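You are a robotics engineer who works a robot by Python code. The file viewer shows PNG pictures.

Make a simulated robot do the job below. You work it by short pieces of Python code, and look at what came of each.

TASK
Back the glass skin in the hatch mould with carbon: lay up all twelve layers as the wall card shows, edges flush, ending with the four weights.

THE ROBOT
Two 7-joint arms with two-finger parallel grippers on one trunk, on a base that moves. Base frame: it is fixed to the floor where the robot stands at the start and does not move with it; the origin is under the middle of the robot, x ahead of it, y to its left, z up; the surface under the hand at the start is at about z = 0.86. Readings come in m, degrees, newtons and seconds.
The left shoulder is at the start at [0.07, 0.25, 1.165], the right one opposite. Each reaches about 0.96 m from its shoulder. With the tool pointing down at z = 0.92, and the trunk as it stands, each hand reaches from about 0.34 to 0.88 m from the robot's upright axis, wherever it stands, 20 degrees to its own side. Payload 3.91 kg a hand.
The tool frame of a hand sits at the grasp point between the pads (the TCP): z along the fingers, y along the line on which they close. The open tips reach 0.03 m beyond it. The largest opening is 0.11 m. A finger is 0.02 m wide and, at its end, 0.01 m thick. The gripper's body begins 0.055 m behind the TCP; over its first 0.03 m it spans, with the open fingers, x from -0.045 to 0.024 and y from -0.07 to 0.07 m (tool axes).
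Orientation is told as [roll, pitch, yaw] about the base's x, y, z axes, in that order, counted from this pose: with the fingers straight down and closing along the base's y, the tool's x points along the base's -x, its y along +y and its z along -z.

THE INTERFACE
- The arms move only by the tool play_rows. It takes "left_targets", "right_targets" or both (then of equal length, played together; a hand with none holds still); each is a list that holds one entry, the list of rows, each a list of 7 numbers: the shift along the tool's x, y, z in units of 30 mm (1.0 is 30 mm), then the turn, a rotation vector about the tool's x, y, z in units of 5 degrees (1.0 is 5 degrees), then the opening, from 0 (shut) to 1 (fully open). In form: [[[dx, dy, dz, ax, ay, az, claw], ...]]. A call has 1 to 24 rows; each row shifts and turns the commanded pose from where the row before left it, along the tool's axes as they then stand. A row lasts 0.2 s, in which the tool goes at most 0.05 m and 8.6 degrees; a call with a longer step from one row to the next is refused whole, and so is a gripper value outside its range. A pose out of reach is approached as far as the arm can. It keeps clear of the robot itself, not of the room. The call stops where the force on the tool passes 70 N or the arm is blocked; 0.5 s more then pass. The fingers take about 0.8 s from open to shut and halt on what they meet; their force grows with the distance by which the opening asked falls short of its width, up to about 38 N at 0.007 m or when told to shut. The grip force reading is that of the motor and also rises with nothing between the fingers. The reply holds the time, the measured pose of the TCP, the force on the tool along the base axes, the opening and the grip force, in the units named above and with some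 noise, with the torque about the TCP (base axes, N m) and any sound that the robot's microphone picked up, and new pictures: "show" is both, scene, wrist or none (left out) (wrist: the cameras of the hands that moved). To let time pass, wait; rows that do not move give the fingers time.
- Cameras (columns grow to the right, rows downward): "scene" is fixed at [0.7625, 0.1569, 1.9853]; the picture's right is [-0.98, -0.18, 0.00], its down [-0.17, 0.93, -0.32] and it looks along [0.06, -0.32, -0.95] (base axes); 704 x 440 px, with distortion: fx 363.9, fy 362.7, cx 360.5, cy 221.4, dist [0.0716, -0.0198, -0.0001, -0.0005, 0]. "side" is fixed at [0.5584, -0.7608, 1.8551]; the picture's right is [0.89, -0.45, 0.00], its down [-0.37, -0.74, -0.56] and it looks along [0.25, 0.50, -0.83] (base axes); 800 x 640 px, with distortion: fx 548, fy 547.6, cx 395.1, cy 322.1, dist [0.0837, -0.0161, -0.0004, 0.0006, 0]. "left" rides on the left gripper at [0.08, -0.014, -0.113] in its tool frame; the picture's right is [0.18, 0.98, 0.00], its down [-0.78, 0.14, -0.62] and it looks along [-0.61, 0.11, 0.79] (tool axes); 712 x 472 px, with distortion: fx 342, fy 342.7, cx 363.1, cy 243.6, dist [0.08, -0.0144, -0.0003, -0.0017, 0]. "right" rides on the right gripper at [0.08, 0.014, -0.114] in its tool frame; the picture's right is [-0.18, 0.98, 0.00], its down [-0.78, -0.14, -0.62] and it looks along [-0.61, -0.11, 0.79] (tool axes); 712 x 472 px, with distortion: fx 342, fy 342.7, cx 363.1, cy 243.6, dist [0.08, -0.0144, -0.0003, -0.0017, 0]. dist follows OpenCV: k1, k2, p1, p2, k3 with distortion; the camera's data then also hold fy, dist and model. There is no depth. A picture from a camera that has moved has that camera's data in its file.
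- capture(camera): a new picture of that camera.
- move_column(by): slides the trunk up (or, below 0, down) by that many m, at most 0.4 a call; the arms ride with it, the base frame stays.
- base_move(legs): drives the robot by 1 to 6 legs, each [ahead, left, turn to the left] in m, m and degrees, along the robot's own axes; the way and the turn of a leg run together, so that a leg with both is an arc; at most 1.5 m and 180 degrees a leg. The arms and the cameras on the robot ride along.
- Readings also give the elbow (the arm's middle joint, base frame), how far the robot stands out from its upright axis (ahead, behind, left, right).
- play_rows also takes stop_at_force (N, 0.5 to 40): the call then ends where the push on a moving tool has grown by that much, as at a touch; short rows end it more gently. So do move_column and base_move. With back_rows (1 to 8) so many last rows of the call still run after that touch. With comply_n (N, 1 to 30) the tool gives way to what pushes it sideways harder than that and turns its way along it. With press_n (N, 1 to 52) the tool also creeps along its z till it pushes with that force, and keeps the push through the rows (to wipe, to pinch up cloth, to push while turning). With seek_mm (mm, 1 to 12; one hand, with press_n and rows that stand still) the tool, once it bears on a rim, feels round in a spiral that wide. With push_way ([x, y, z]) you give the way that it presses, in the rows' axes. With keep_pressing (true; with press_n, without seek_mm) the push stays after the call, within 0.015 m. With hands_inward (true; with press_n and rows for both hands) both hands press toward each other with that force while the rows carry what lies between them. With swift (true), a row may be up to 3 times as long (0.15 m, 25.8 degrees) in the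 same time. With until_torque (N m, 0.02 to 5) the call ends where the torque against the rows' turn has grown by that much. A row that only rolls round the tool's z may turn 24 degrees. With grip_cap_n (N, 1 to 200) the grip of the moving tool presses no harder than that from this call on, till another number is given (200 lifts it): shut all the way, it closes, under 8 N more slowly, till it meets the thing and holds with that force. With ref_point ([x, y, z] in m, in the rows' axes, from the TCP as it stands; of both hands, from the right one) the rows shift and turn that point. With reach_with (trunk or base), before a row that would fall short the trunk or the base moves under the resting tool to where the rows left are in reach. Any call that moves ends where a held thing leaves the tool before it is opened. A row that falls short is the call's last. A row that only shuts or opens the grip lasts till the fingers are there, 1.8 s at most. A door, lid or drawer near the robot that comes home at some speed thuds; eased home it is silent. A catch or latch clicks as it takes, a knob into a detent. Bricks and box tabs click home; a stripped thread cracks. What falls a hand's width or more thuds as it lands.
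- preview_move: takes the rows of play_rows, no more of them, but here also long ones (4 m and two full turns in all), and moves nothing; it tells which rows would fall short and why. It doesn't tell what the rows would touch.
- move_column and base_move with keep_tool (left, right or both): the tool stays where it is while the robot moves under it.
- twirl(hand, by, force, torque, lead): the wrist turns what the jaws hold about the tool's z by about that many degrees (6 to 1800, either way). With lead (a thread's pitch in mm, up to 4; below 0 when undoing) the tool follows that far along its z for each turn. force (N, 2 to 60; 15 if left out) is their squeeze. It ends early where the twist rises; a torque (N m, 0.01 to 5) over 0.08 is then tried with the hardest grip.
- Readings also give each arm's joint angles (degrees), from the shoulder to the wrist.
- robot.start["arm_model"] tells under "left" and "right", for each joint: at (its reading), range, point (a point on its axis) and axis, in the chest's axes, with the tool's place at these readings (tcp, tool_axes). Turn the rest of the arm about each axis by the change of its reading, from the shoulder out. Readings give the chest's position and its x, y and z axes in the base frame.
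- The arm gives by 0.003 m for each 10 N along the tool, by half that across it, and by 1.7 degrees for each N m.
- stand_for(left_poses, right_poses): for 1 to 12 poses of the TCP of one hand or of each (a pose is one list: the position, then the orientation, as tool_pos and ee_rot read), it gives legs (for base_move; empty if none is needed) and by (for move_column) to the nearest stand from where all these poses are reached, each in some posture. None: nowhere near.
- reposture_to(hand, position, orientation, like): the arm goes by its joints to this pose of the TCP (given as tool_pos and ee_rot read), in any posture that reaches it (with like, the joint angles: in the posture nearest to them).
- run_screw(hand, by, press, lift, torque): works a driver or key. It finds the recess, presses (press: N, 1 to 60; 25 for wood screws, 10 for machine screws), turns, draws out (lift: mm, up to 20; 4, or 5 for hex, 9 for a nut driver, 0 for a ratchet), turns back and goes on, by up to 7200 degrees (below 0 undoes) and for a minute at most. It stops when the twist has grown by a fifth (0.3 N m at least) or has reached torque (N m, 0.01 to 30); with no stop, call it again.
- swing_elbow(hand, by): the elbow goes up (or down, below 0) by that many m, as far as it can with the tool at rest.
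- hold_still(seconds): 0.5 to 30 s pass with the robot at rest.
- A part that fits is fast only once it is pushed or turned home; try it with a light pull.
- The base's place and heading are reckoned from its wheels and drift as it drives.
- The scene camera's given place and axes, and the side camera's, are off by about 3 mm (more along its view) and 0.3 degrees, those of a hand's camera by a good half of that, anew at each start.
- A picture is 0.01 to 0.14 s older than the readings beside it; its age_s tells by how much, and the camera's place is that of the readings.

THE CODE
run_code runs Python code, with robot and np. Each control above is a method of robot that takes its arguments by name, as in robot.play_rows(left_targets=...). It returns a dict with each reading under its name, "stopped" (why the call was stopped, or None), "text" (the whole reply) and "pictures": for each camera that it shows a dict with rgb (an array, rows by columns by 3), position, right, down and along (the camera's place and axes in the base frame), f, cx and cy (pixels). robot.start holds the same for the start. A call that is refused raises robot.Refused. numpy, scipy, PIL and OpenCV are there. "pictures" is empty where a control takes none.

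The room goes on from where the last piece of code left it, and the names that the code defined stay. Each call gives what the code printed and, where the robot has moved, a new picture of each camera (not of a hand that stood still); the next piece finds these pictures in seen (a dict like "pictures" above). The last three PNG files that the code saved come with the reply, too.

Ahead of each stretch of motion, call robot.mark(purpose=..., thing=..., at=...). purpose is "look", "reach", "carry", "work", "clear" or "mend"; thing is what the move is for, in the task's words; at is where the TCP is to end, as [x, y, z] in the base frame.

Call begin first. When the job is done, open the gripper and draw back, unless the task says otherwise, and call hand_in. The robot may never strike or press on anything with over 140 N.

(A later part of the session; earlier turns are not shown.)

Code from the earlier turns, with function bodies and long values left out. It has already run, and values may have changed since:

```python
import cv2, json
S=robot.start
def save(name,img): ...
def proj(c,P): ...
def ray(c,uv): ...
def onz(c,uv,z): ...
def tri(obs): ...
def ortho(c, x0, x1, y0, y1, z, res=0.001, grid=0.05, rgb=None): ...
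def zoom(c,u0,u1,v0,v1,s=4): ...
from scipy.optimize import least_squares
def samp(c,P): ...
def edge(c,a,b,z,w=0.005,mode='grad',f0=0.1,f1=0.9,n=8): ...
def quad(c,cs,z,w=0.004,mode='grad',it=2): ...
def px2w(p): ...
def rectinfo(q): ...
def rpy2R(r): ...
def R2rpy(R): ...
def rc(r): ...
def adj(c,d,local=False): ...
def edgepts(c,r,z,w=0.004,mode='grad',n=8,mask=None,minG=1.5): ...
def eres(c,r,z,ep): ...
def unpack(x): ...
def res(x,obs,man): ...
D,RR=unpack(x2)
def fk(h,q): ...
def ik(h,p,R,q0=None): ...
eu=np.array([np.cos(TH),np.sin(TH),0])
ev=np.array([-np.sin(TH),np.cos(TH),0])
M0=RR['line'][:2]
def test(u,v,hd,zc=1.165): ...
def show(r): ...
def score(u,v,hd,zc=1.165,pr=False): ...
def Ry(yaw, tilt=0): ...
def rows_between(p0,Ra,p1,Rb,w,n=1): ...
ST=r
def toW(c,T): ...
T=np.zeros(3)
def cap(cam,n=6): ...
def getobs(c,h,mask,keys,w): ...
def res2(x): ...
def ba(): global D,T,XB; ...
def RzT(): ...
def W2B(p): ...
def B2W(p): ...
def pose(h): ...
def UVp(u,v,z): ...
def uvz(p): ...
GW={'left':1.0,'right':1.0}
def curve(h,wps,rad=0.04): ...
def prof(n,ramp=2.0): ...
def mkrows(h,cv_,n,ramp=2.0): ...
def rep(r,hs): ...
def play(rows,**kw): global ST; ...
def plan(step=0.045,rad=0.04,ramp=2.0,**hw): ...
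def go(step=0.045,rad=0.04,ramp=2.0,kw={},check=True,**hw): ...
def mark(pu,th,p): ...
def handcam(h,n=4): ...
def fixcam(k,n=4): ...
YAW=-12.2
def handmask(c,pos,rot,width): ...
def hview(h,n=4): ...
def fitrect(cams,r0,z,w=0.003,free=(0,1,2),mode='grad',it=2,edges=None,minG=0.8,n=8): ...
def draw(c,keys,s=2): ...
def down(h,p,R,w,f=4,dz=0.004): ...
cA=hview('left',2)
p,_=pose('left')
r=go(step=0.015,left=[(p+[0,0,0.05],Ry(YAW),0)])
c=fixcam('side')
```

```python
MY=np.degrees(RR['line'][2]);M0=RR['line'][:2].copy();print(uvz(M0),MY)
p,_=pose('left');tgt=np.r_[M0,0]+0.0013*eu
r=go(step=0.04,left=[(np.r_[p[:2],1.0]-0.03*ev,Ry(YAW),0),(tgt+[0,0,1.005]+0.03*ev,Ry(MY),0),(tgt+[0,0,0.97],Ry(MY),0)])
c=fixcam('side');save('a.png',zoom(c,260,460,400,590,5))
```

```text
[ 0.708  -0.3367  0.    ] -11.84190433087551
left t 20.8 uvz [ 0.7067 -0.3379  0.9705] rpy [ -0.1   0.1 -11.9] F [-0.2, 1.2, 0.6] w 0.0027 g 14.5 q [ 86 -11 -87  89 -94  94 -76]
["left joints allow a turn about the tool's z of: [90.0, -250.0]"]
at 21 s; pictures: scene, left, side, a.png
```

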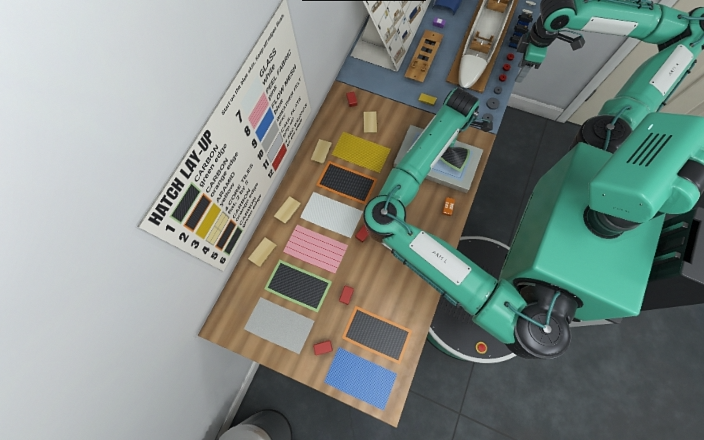

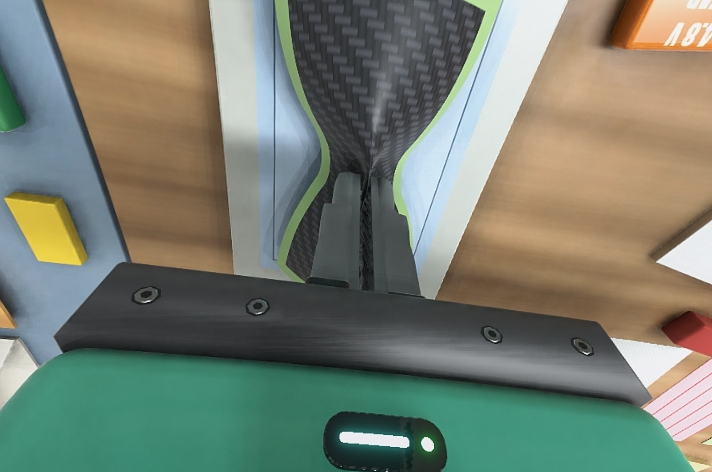

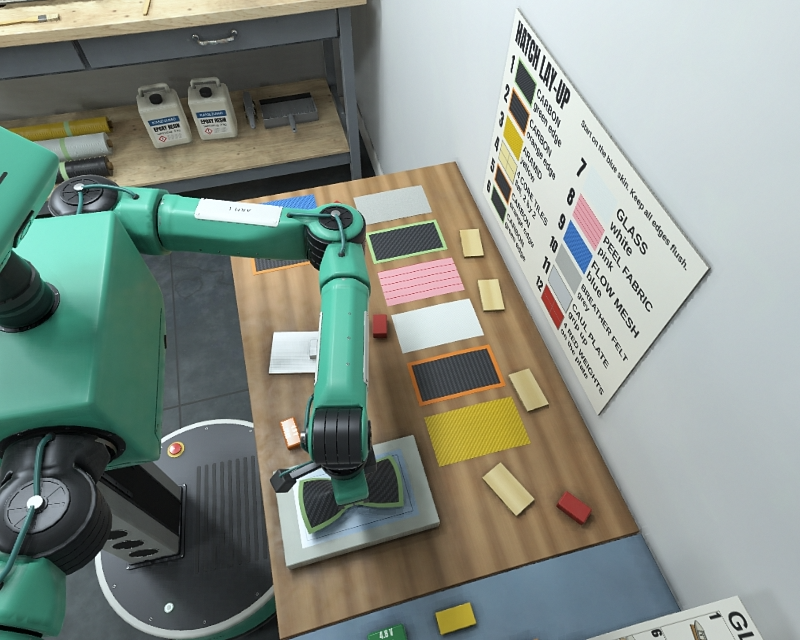

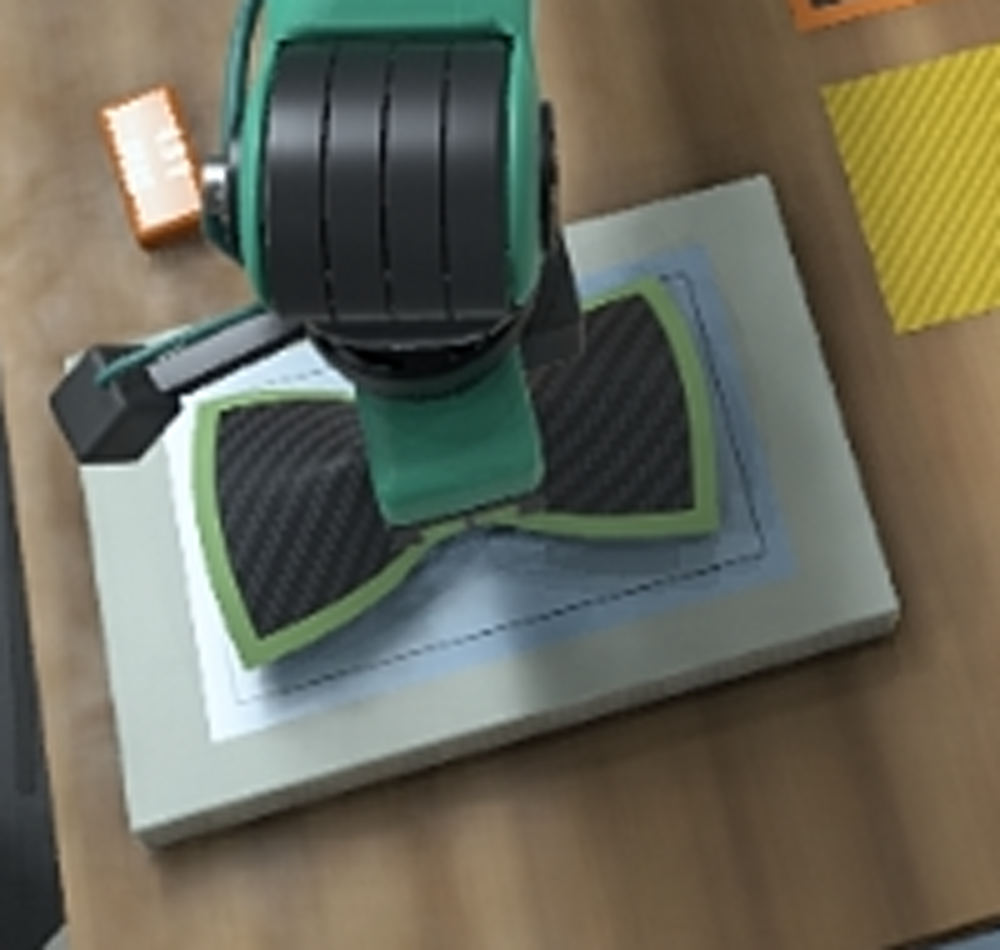

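```python
c=hview('left');print(*[show(a) if i==0 else a for i,a in enumerate(fitrect([c],RR['line'],RR['line'][5],0.003,mode='line',free=(0,1,2),minG=1.5))])
save('b.png',draw(c,['line']))
def down(h,p,R,w,f=4,dz=0.005,fr=0.3):
    p0,_=pose(h);n=max(2,int(np.ceil((p0[2]-p[2])/dz)))
    mid=np.r_[p[:2],p0[2]-fr*(p0[2]-p[2])]
    rows=mkrows(h,curve(h,[(mid,R,w),(p,R,w)],0.003),n,0.5)
    return play({h:rows},stop_at_force=f)
r=down('left',tgt+[0,0,0.915],Ry(MY),0,f=2.5)
c=fixcam('side');save('a.png',zoom(c,260,460,400,590,5))
```

```text
c=(0.6205,-0.4801) ang=-11.9 L=0.1813 W=0.1014 z=0.8914 0.13 [[0, 7, 0, 6]]
STOPPED stopped in row 12 (left hand): the force on the tool changed by as much as was asked; the commanded pose now lies on the row's line, as far along as the tool got
left t 23.9 uvz [ 0.7107 -0.3351  0.9213] rpy [ -0.1   0.1 -11.9] F [0.7, 0.4, 1.2] w 0.0027 g 14.0 q [ 83 -10 -91  88 -97  90 -77]
["left joints allow a turn about the tool's z of: [90.0, -260.0]", "stopped in row 12 (left hand): the force on the tool changed by as much as was asked; the commanded pose now lies on the row's line, as far along as the tool got"]
at 24 s; pictures: scene, left, side, b.png, a.png
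```

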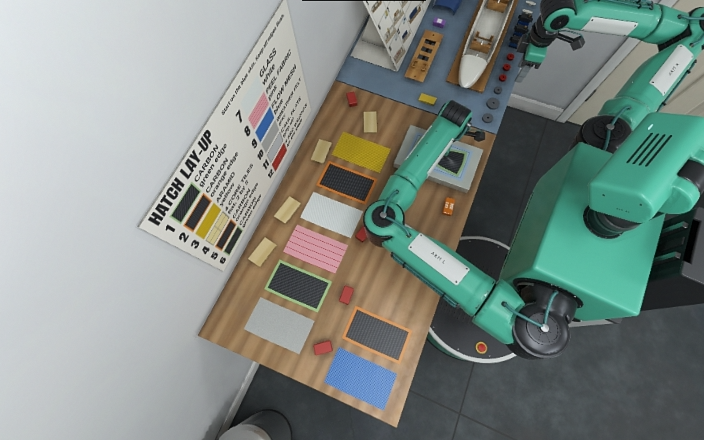

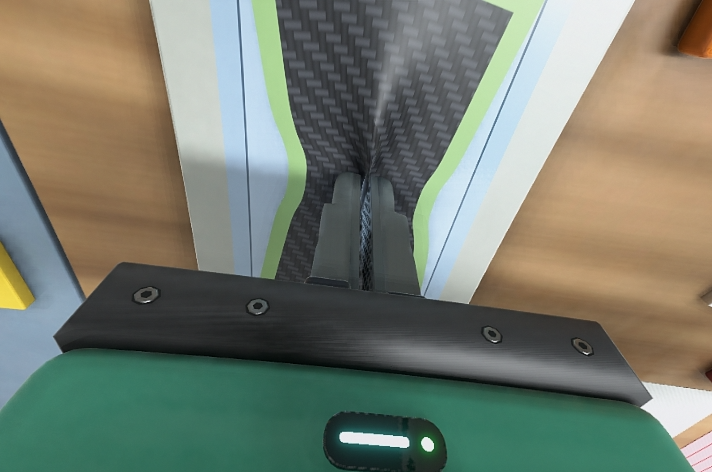

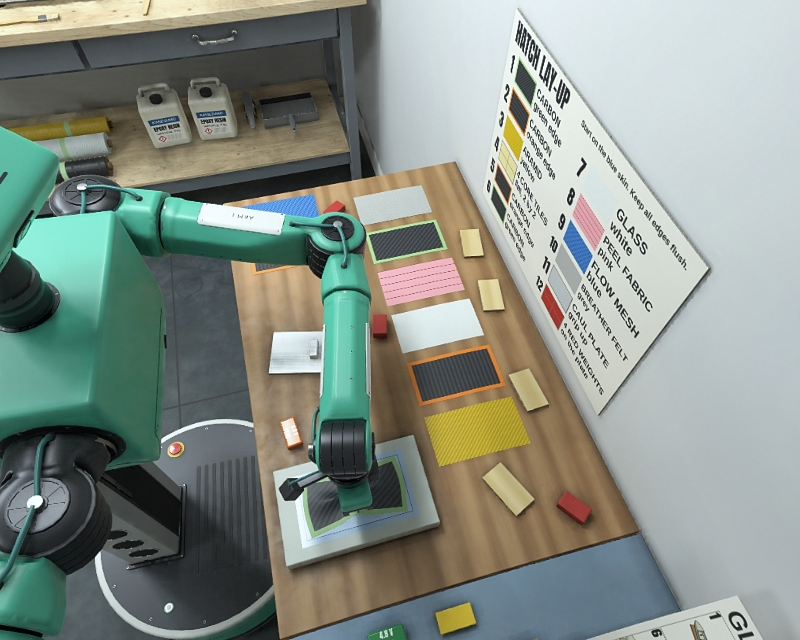

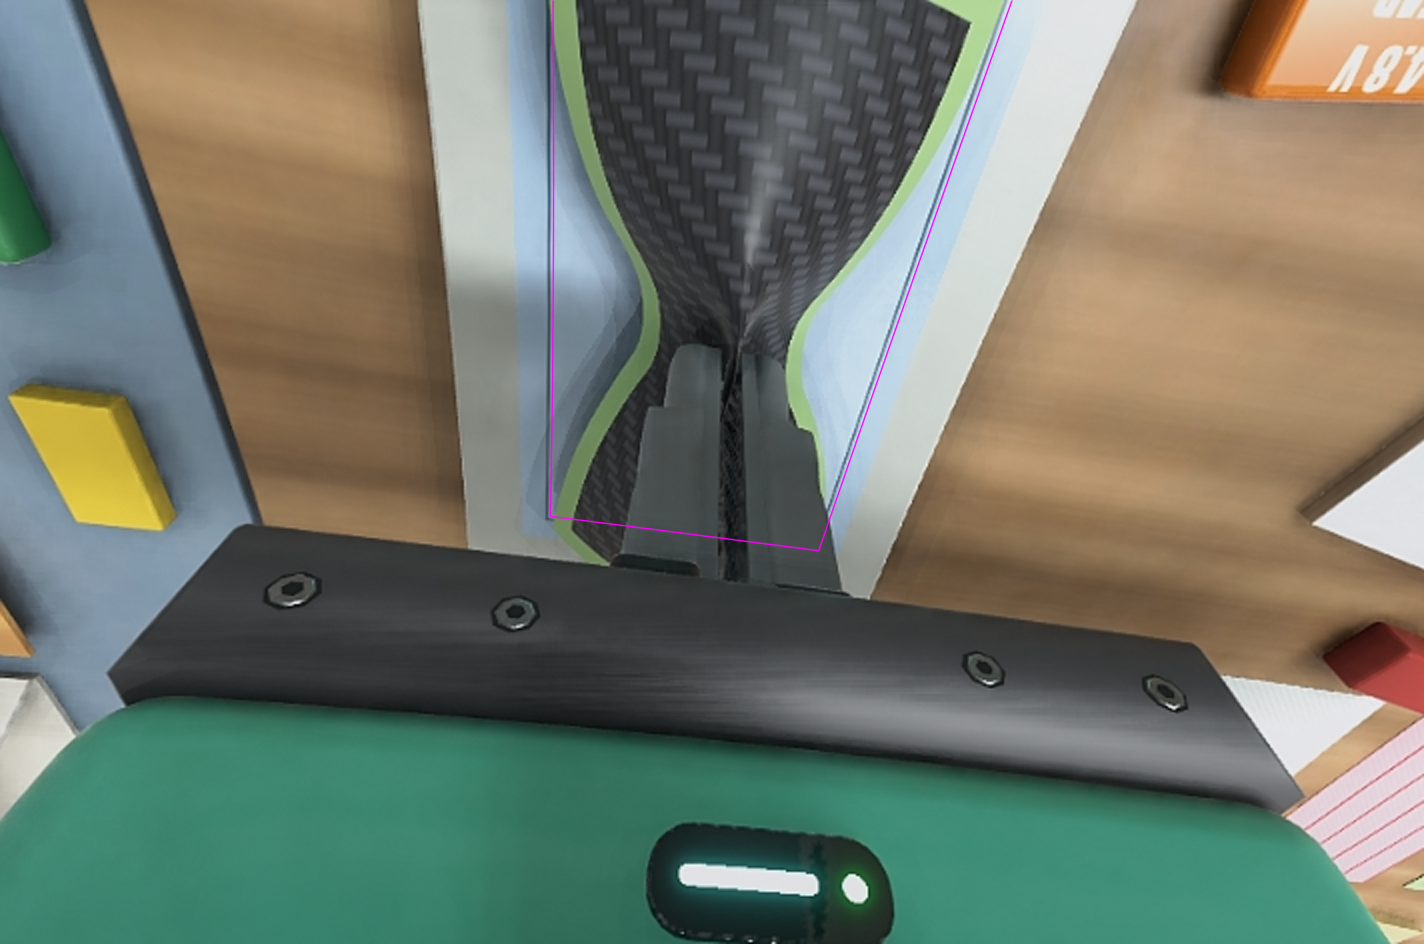

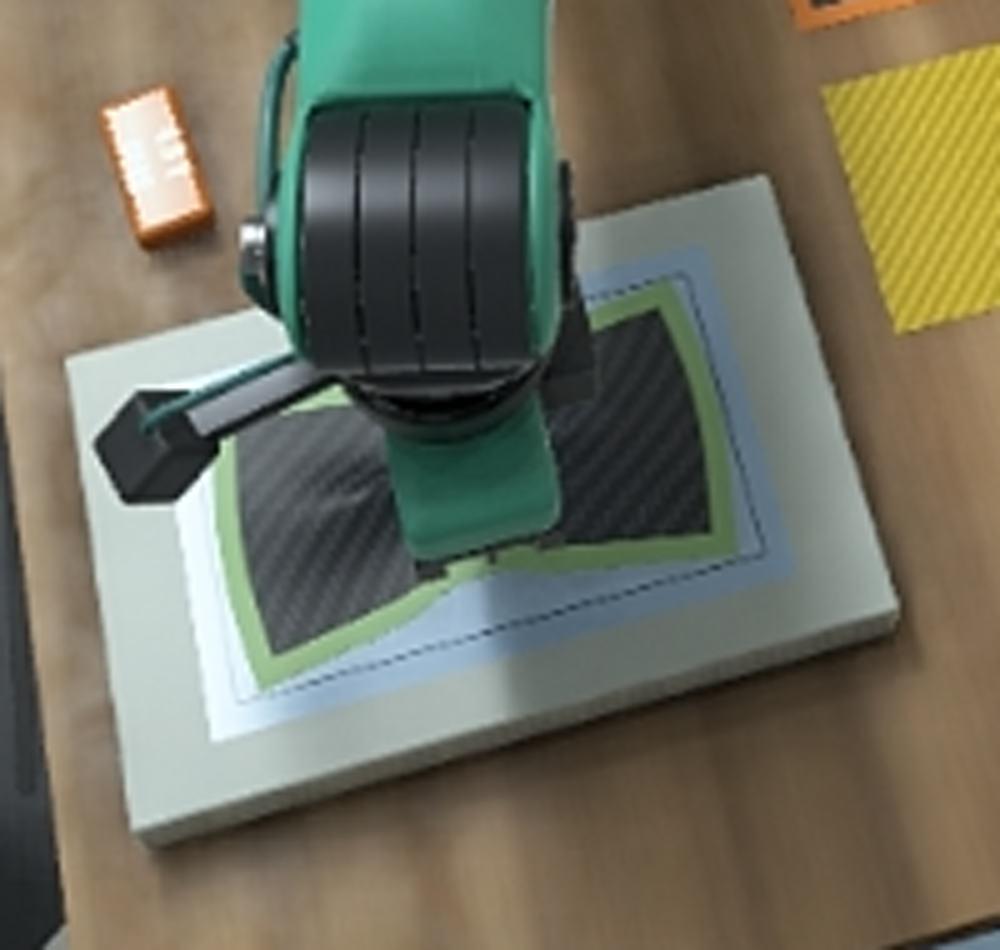

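```python
r=robot.capture(camera='left');print([k for k in r.keys()]);print(r.get('left_tool_pos'),ST['left_tool_pos'])
p,R=pose('left');d=R.T@(-0.002*ev-0.001*eu)/0.03
mark('work','carbon ply with green edge',p)
r=play({'left':[[float(d[0]),float(d[1]),0,0,0,0,0.1],[0,0,0,0,0,0,0.045/0.11]]},press_n=2.5)
c=fixcam('side');save('a.png',zoom(c,260,460,400,590,5))
```

```text
['stopped', 'text', 'taken', 'pictures']
None [0.6252, -0.4785, 0.9213]
left t 29.2 uvz [ 0.7086 -0.3371  0.9217] rpy [  0.    0.2 -11.9] F [-0.7, -0.4, 0.5] w 0.0451 g 0.1 q [ 83 -11 -91  88 -97  90 -77]
["left joints allow a turn about the tool's z of: [90.0, -260.0]"]
at 29 s; pictures: scene, left, side, a.png
```

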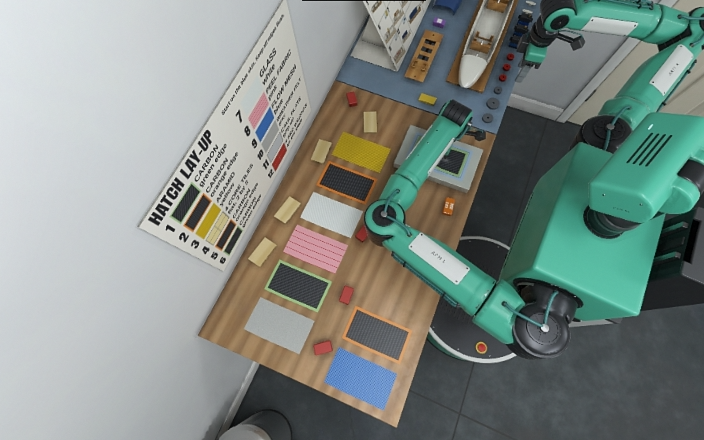

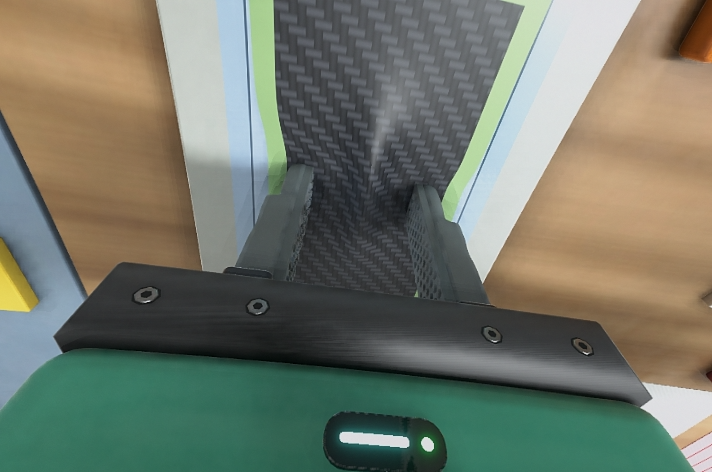

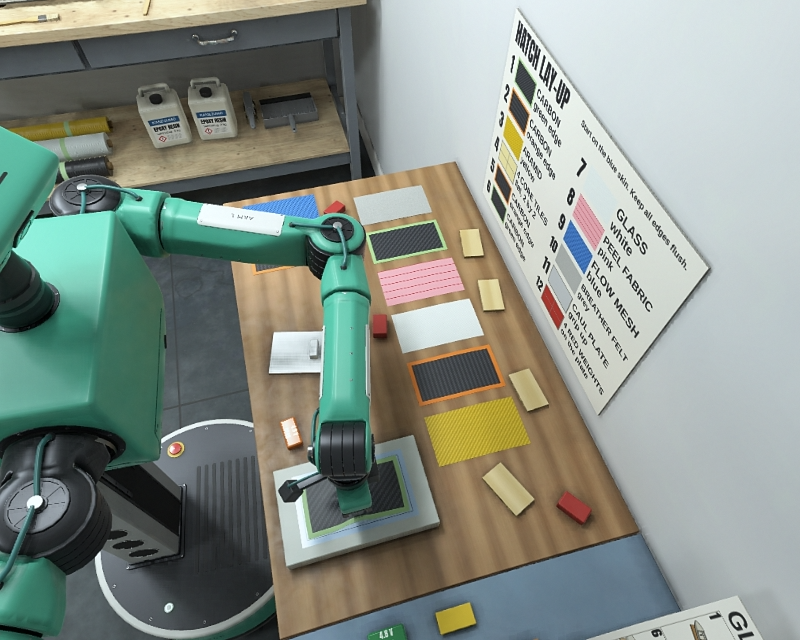

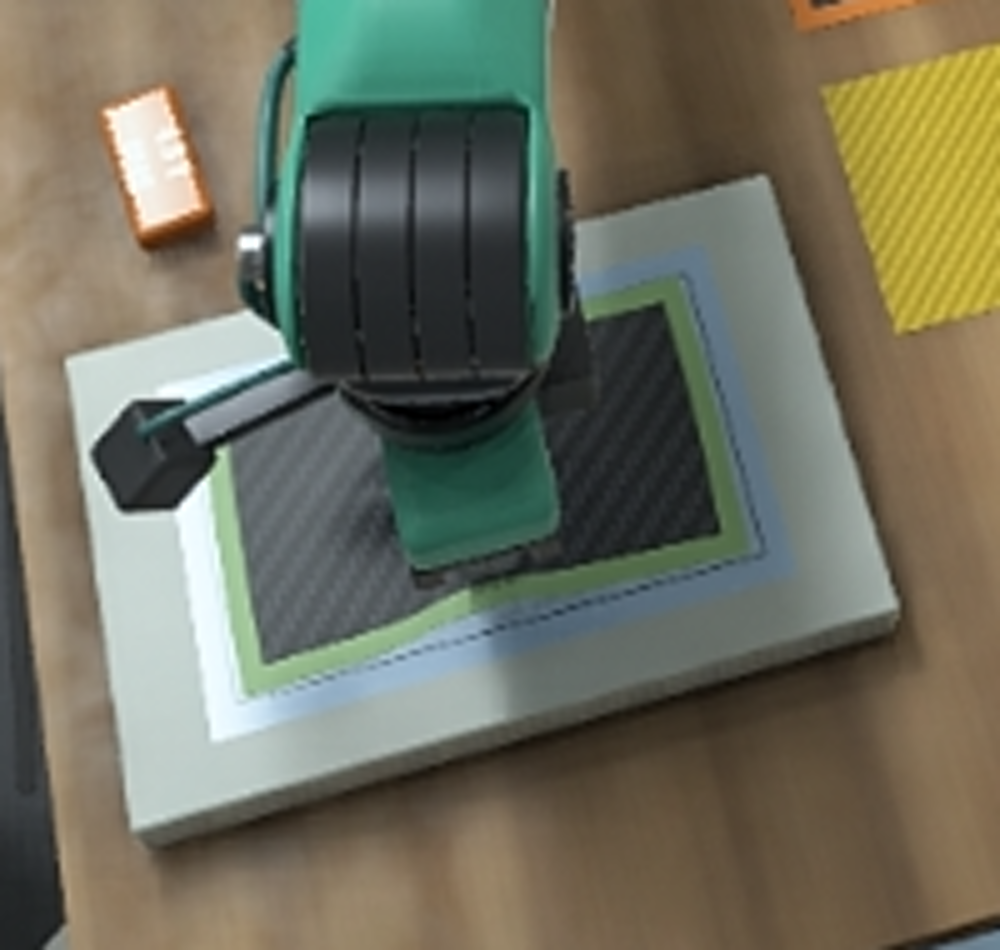

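```python
r=play({'left':[[0,0,0,0,0,0,0.062/0.11]]},press_n=3)
c=fixcam('side');save('a.png',zoom(c,260,460,400,590,5))
```

```text
left t 30.0 uvz [ 0.7083 -0.3367  0.9218] rpy [  0.1   0.1 -12. ] F [0.0, 0.3, -1.1] w 0.0624 g 0.0 q [ 83 -11 -91  88 -97  90 -77]
["left joints allow a turn about the tool's z of: [90.0, -260.0]"]
at 30 s; pictures: scene, left, side, a.png
```

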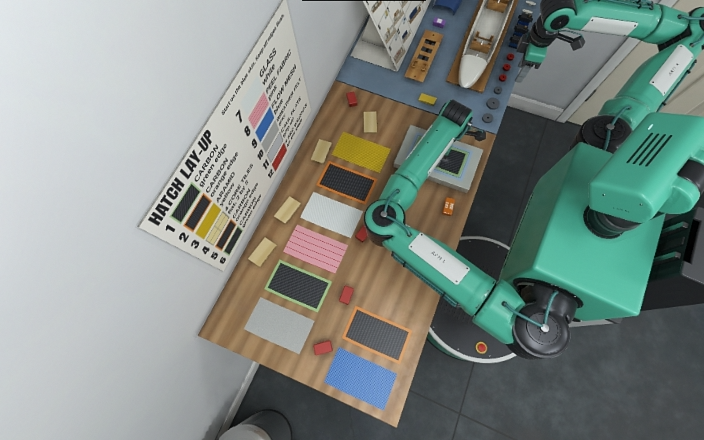

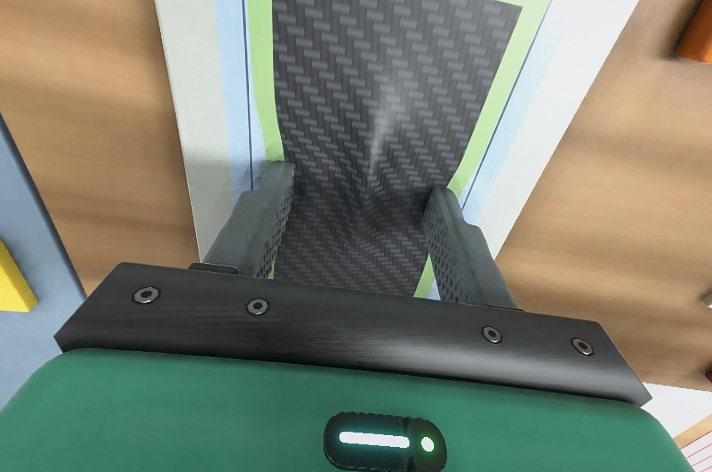

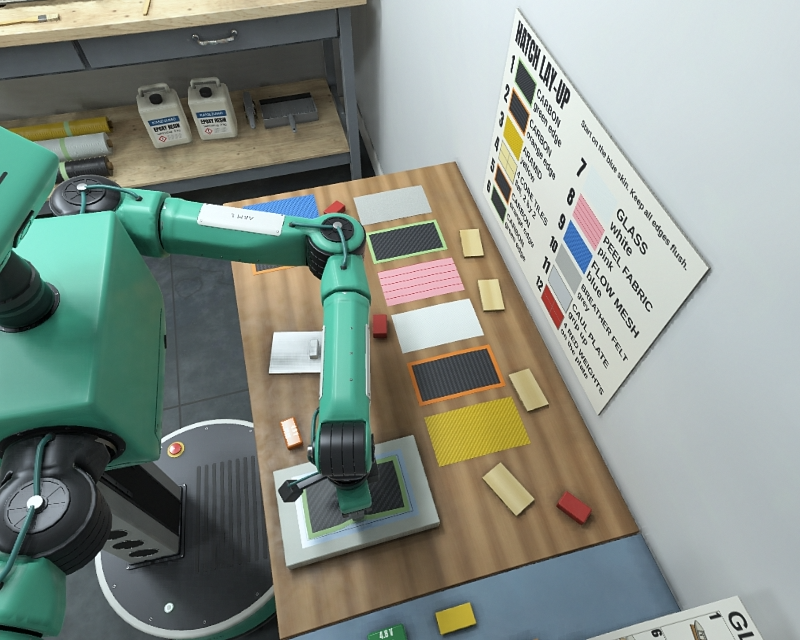

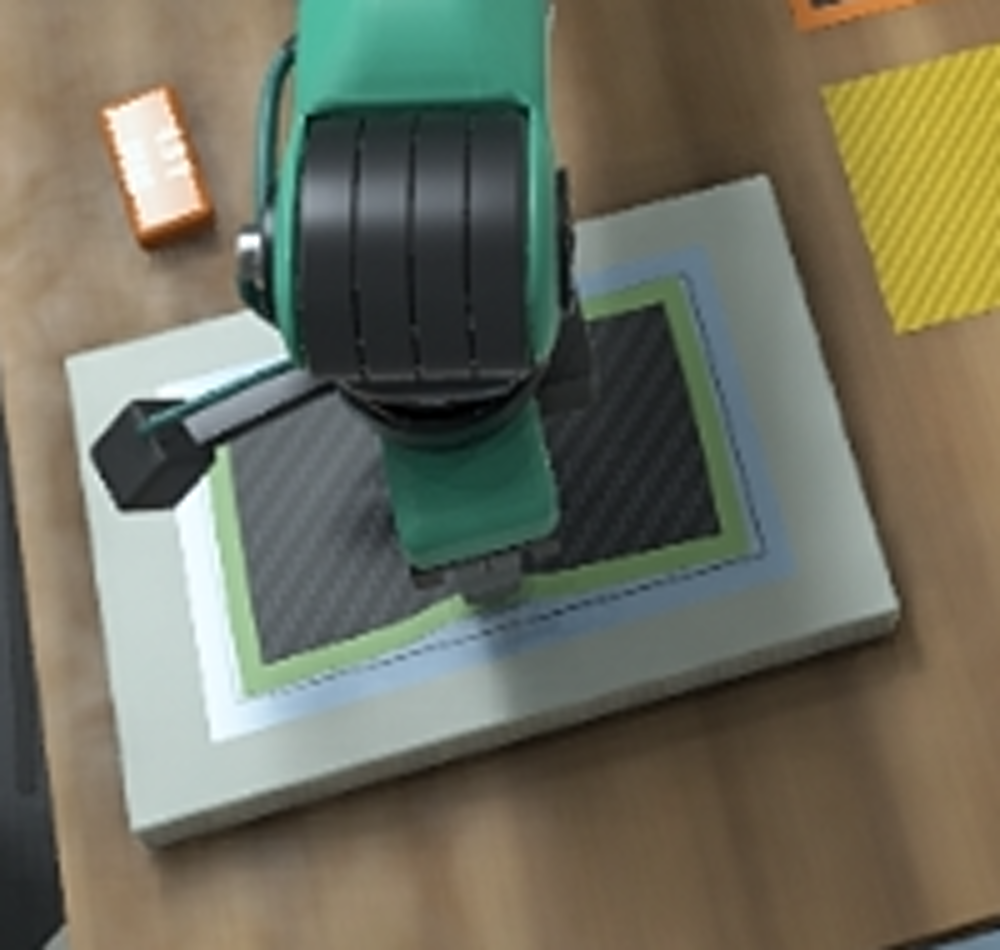

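```python
w=0.062/0.11
r=play({'left':[[0,0,0,0,0,0,w]]*4+[[0,0,0,0,0,0,0.076/0.11]]},press_n=5)
c=fixcam('side');save('a.png',zoom(c,260,460,400,590,5))
```

```text
left t 31.4 uvz [ 0.7089 -0.3369  0.9215] rpy [  0.    0.2 -12.1] F [-0.6, 0.9, 5.3] w 0.0759 g 0.1 q [ 83 -11 -91  88 -97  90 -78]
["left joints allow a turn about the tool's z of: [90.0, -260.0]"]
at 31 s; pictures: scene, left, side, a.png
```

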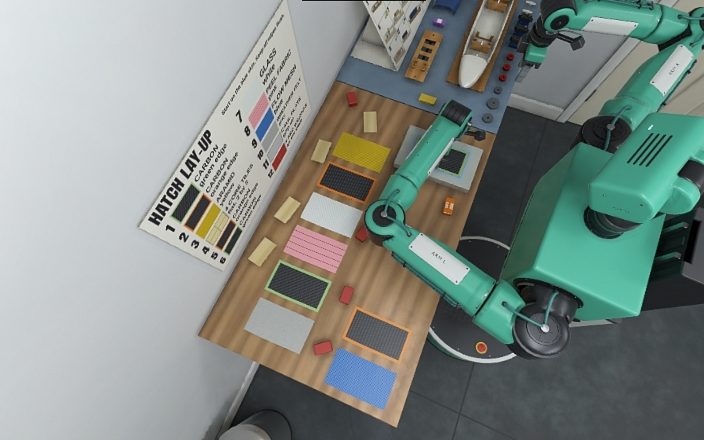

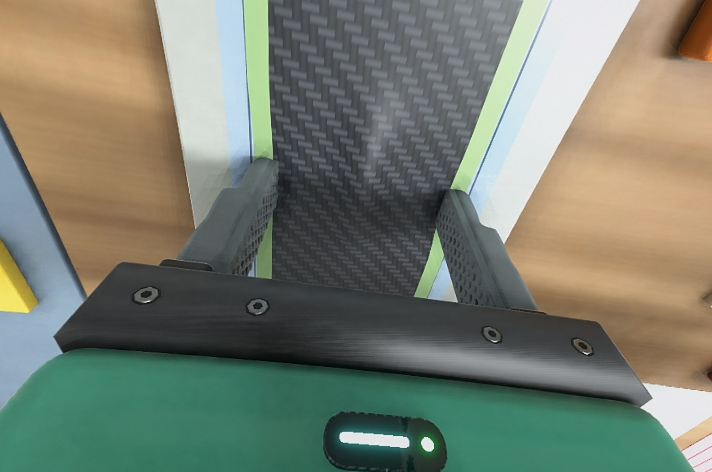

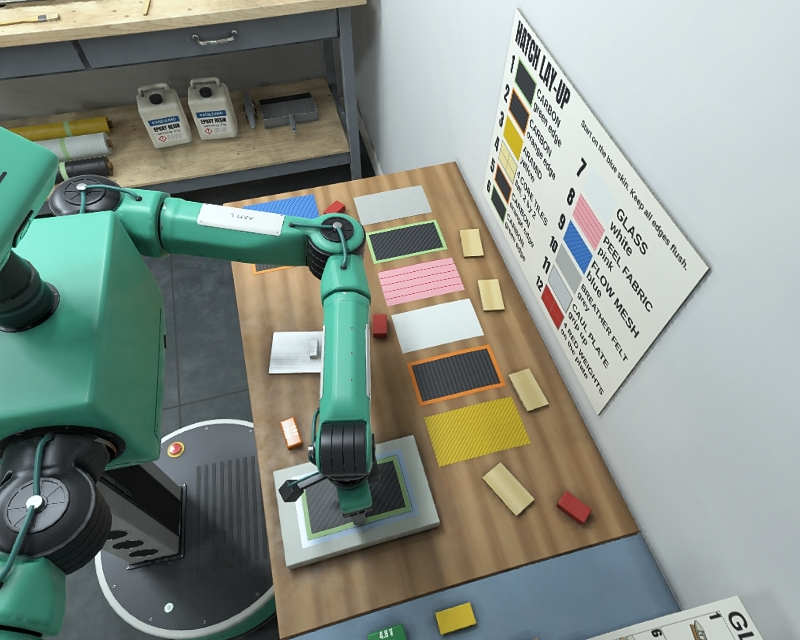

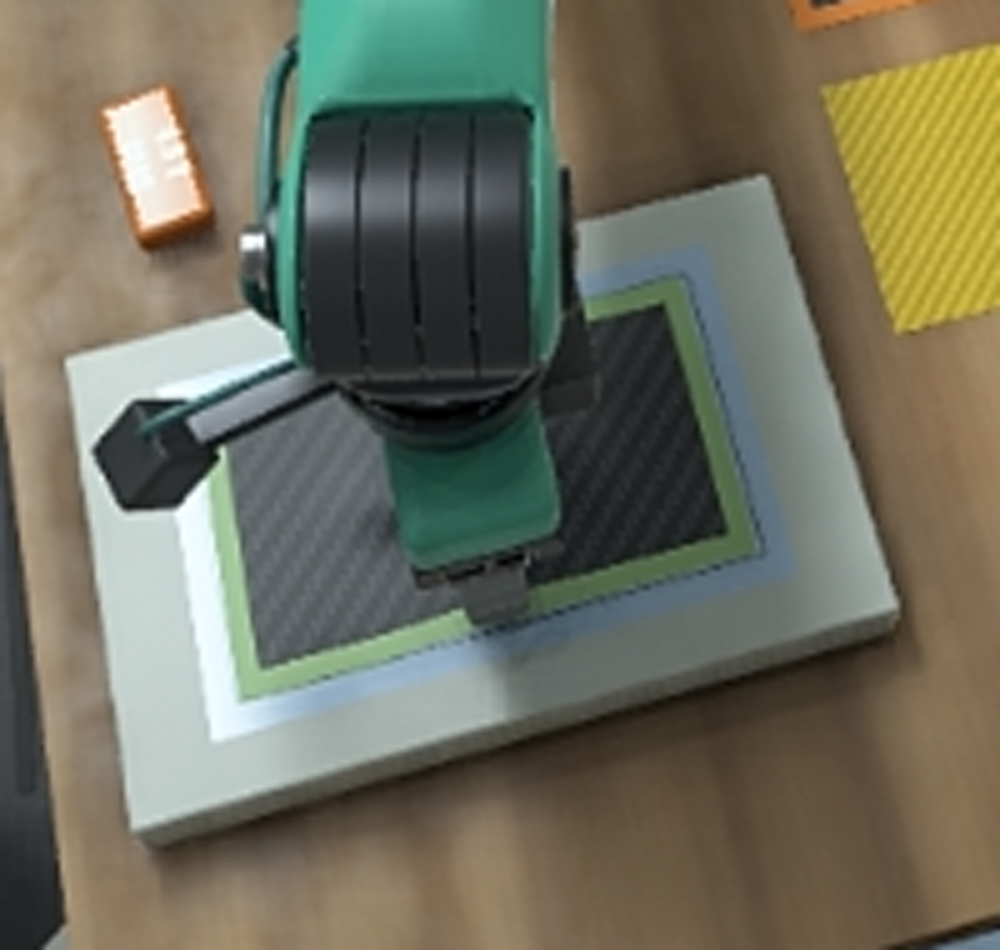

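```python
MOUNT={}
for h in ['left','right']:
    c=S['pictures'][h];R=rpy2R(S[h+'_ee_rot']);MOUNT[h]=(R.T@(c['position']-np.array(S[h+'_tool_pos'])),R.T@np.array([c['right'],c['down'],c['along']]).T)
def settled(h,n=2):
    c=cap(h,n);R=np.array([c['right'],c['down'],c['along']]).T@np.linalg.inv(MOUNT[h][1]);return B2W(c['position']-R@MOUNT[h][0])
def rep(r,hs):
    if r['stopped']: print('STOPPED',r['stopped'][:90])
    for h in hs:
        p,R=pose(h);print(h,'t',r['time_s'],'uvz',uvz(p),'rpy',np.round(R2rpy(R),1),'F',r[h+'_ft_force'],'w',r[h+'_width'],'g',r[h+'_grasp_force'],'q',np.round(r[h+'_joint angles']).astype(int))
    ex=[l for l in r['text'].split('\n') if not l.startswith(('left_','right_','time_s','trunk travel','robot x','stands out','chest ','left joints','right joints','stopped in'))]
    if ex: print(ex)
p,R=pose('left');q=np.r_[RR['orangeA'][:2],0.897];ya=np.degrees(RR['orangeA'][2])
mark('reach','carbon ply with orange edge',q)
r=go(rad=0.03,left=[(p+[0,0,0.06],R,0.076),(q+[0,0,0.075],Ry(ya),0.045),(q,Ry(ya),0.045)])
print('target',uvz(q),'settled',uvz(settled('left')))
def mview(z,keys=['line']):
    a=fixcam('side');b=fixcam('scene')
    f=lambda c: cv2.rotate(orthoT(c,z),cv2.ROTATE_90_CLOCKWISE)
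    save('m.png',np.vstack([f(a),f(b)]));return a,b
def orthoT(c,z,ctr=None,ang=None,hu=0.125,hv=0.075,res=0.00025,outline=True):
    ctr=M0 if ctr is None else ctr;ang=RR['line'][2] if ang is None else ang
    a=np.array([np.cos(ang),np.sin(ang),0]);b=np.array([-a[1],a[0],0])
    U,V=np.meshgrid(np.arange(hu,-hu,-res),np.arange(hv,-hv,-res),indexing='ij')
    P=np.r_[ctr[:2],z]+U[...,None]*a+V[...,None]*b;uv=proj(c,P).astype(np.float32)
    im=cv2.remap(c['rgb'],uv[...,0],uv[...,1],cv2.INTER_CUBIC)
    if outline:
        for su in(1,-1):
            for sv in(1,-1):
                x=int(round((hv-sv*0.05)/res));y=int(round((hu-su*0.09)/res))
                cv2.line(im,(x,y),(x+sv*40,y),(255,0,255),1);cv2.line(im,(x,y),(x,y+su*40),(255,0,255),1)
            y=int(hu/res);x=int(round((hv-su*0.05)/res));cv2.line(im,(x,y-20),(x,y+20),(255,0,255),1)
            y=int(round((hu-su*0.09)/res));x=int(hv/res);cv2.line(im,(x-20,y),(x+20,y),(255,0,255),1)
    return im
a,b=mview(0.8925)
```

```text
left t 36.3 uvz [0.6813 0.2705 0.8966] rpy [ -0.2   0.2 -12.3] F [-0.2, 0.1, -0.7] w 0.0447 g 0.0 q [  70   88  -85  136 -101   80 -128]
target [0.6814 0.2709 0.897 ] settled [0.6823 0.2697 0.898 ]
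at 36 s; pictures: scene, left, side, m.png
```

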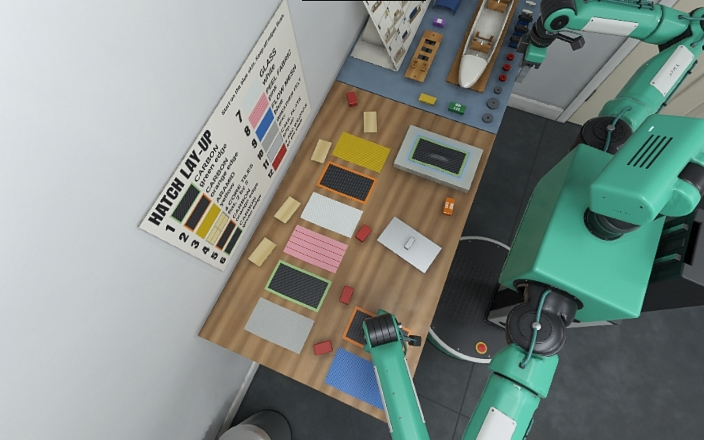

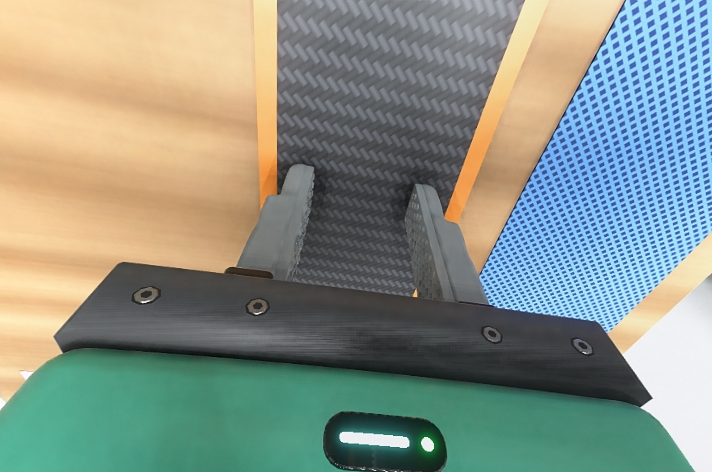

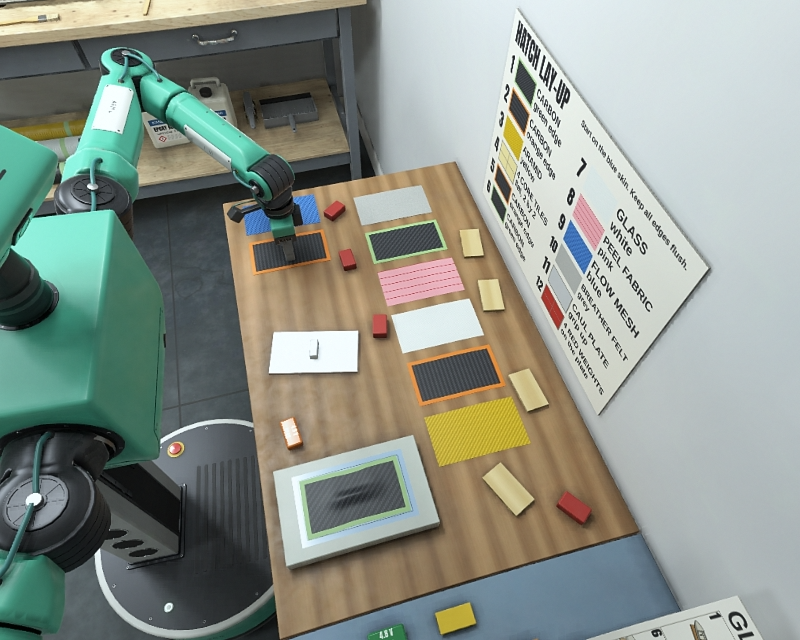

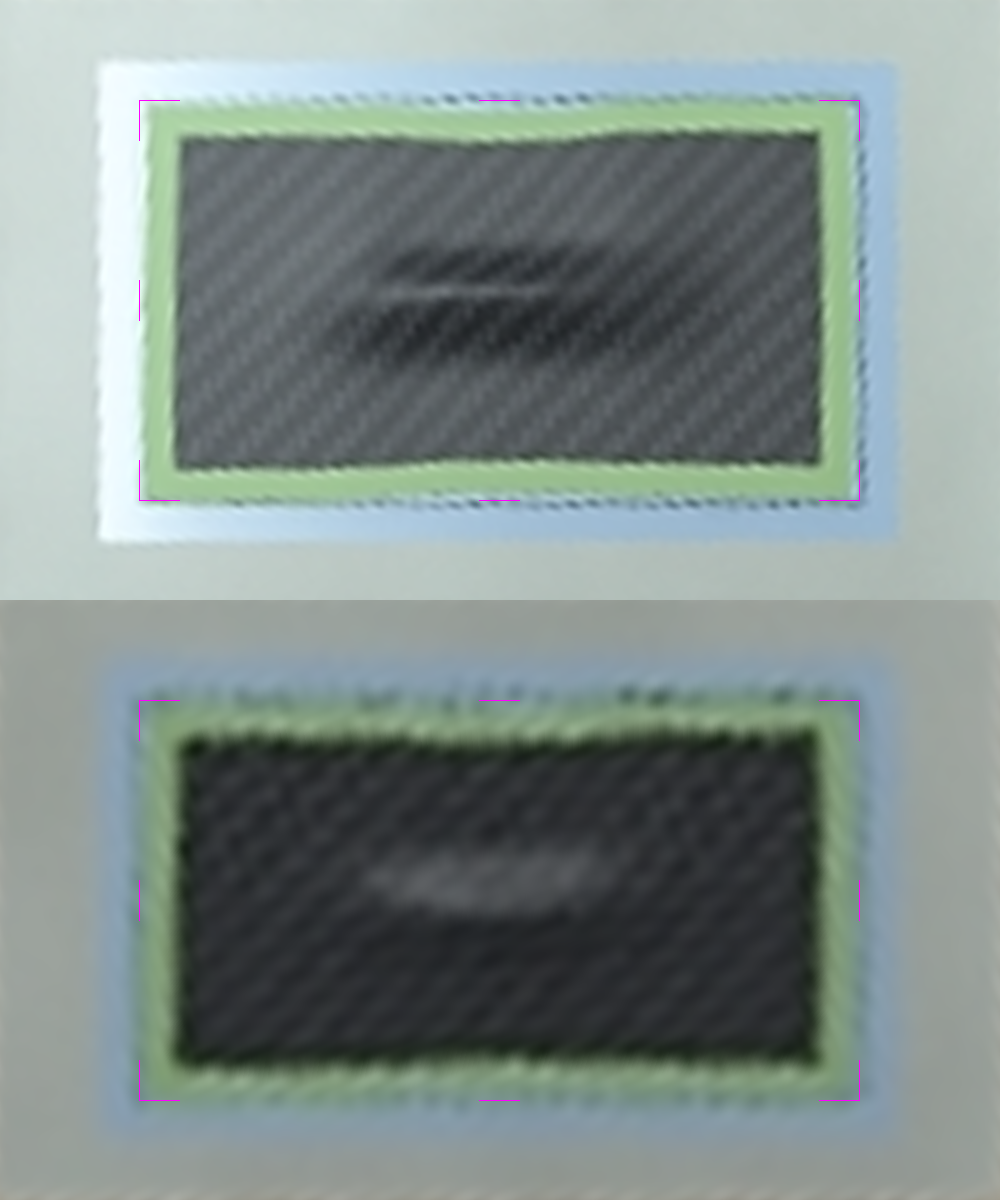

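```python
OFF={}
def pinch(h,k,name,w=0.045,f=6):
    p,R=pose(h);mark('work',name,np.r_[p[:2],0.893])
    r=play({h:[[0,0,0,0,0,0,w/0.11]]*5+[[0,0,0,0,0,0,0]]*2},press_n=f)
    p,R=pose(h);rr=RR[k];a=np.array([np.cos(rr[2]),np.sin(rr[2])]);b=np.array([-a[1],a[0]]);d=p[:2]-rr[:2]
    OFF[h]=(d@a,d@b,R2rpy(R)[2]-np.degrees(rr[2]));print('offset',np.round(OFF[h],4));return r
def mtarget(h,z):
    th=RR['line'][2];a=np.array([np.cos(th),np.sin(th)]);b=np.array([-a[1],a[0]])
    return np.r_[M0+OFF[h][0]*a+OFF[h][1]*b,z],Ry(MY+OFF[h][2])
def carry(h,name,ztouch,zc=1.0,hover=0.045):
    p,R=pose(h);t,Rt=mtarget(h,ztouch);mark('carry',name,t);d=t-p;d[2]=0;d/=np.linalg.norm(d);zc=max(zc,ztouch+0.075)
    return go(step=0.042,rad=0.035,**{h:[(np.r_[p[:2],p[2]+0.04],R,0),(np.r_[p[:2],zc]+0.025*d,R,0),(np.r_[t[:2],zc]-0.02*d,Rt,0),(t+[0,0,hover],Rt,0)]})
c=hview('left');print(*[show(a) if i==0 else a for i,a in enumerate(fitrect([c],RR['orangeA'],RR['orangeA'][5],0.003))])
r=pinch('left','orangeA','carbon ply with orange edge')
save('a.png',cap('left',1)['rgb'])
if 0.0015<r['left_width']<0.006:
    r=carry('left','carbon ply with orange edge',0.9225);print(uvz(mtarget('left',0)[0]),uvz(settled('left')))
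```

```text
c=(0.7233,0.1209) ang=-11.8 L=0.1801 W=0.0995 z=0.8628 0.34 [[0, 3, 0, 4]]
left t 38.9 uvz [0.6814 0.2693 0.8916] rpy [  0.2  -0.3 -12.3] F [0.3, 0.3, 5.3] w 0.0026 g 37.9 q [  70   88  -86  136 -102   79 -128]
offset [-1.000e-04 -1.600e-03  1.468e-01]
left t 43.8 uvz [ 0.7062 -0.3358  0.9666] rpy [ -0.3   0.3 -11.7] F [-0.7, -0.2, -0.1] w 0.0026 g 37.8 q [ 85 -11 -86  89 -95  94 -76]
[ 0.7079 -0.3383  0.    ] [ 0.7074 -0.3367  0.9654]
at 44 s; pictures: scene, left, side, a.png
```

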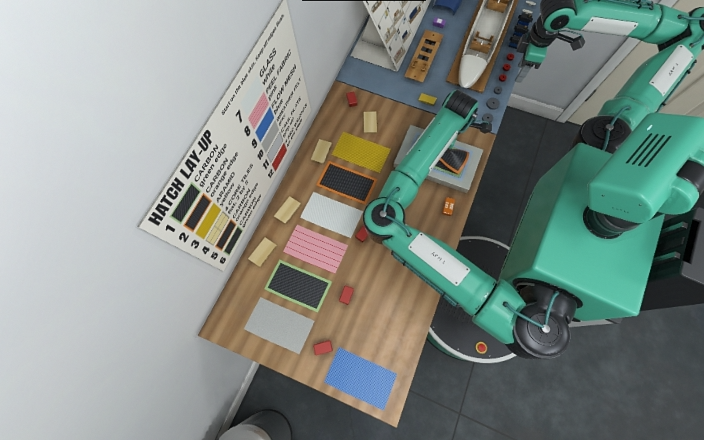

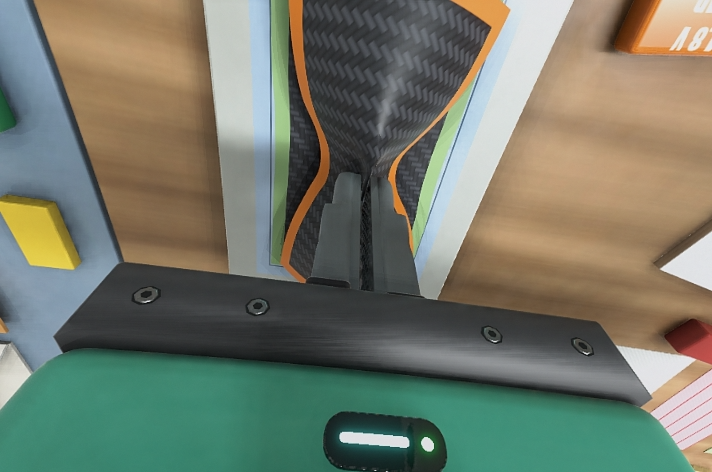

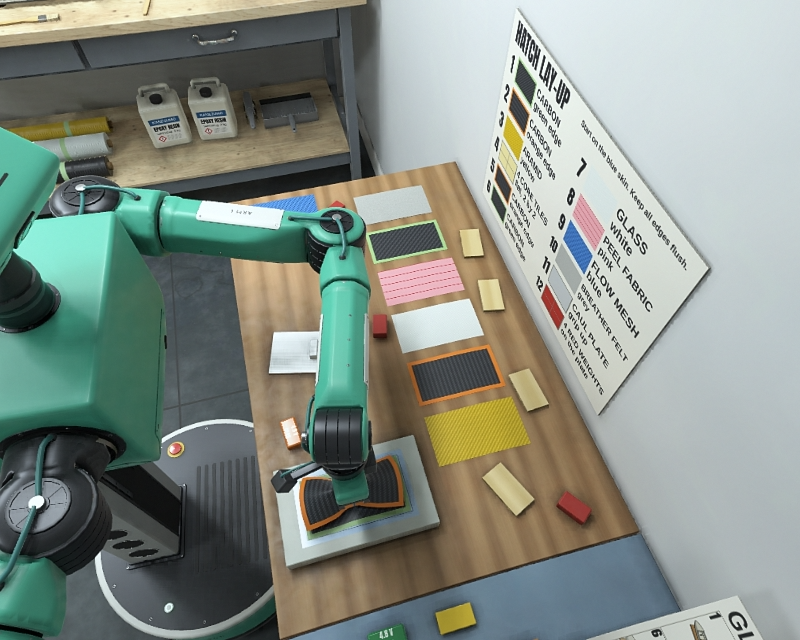

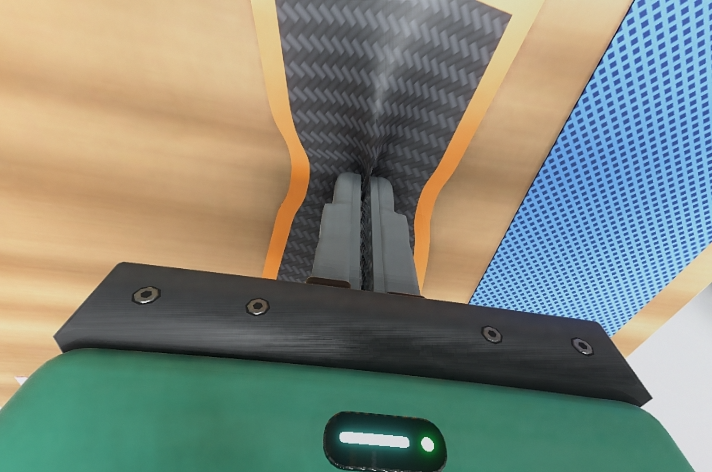

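```python
def refresh(h,n=2):
    c=cap(h,n);R=np.array([c['right'],c['down'],c['along']]).T@np.linalg.inv(MOUNT[h][1]);U,_,Vt=np.linalg.svd(R);R=U@Vt
    ST[h+'_tool_pos']=list(c['position']-R@MOUNT[h][0]);ST[h+'_ee_rot']=list(R2rpy(R))
def play(rows,**kw):
    global ST
    r=robot.play_rows(**{h+'_targets':[rw] for h,rw in rows.items()},**kw);ST=dict(r)
    for h in rows: GW[h]=rows[h][-1][6];refresh(h)
    rep(r,rows);return r
refresh('left')
def lower(h,z):
    t,Rt=mtarget(h,z);p,_=pose(h)
    r=go(step=0.011,rad=0.006,ramp=1.5,**{h:[(np.r_[t[:2],p[2]-0.01],Rt,0),(t,Rt,0)]});print('err',uvz(pose(h)[0]-t));return r
r=lower('left',0.9245)
c=fixcam('side');save('a.png',zoom(c,260,460,400,590,5))
```

```text
left t 45.2 uvz [ 0.7087 -0.3392  0.9277] rpy [  0.1  -0.1 -11.8] F [-0.6, 0.7, 0.1] w 0.0026 g 37.7 q [ 82 -11 -90  88 -98  92 -77]
err [ 0.0008 -0.0009  0.0032]
at 45 s; pictures: scene, left, side, a.png
```

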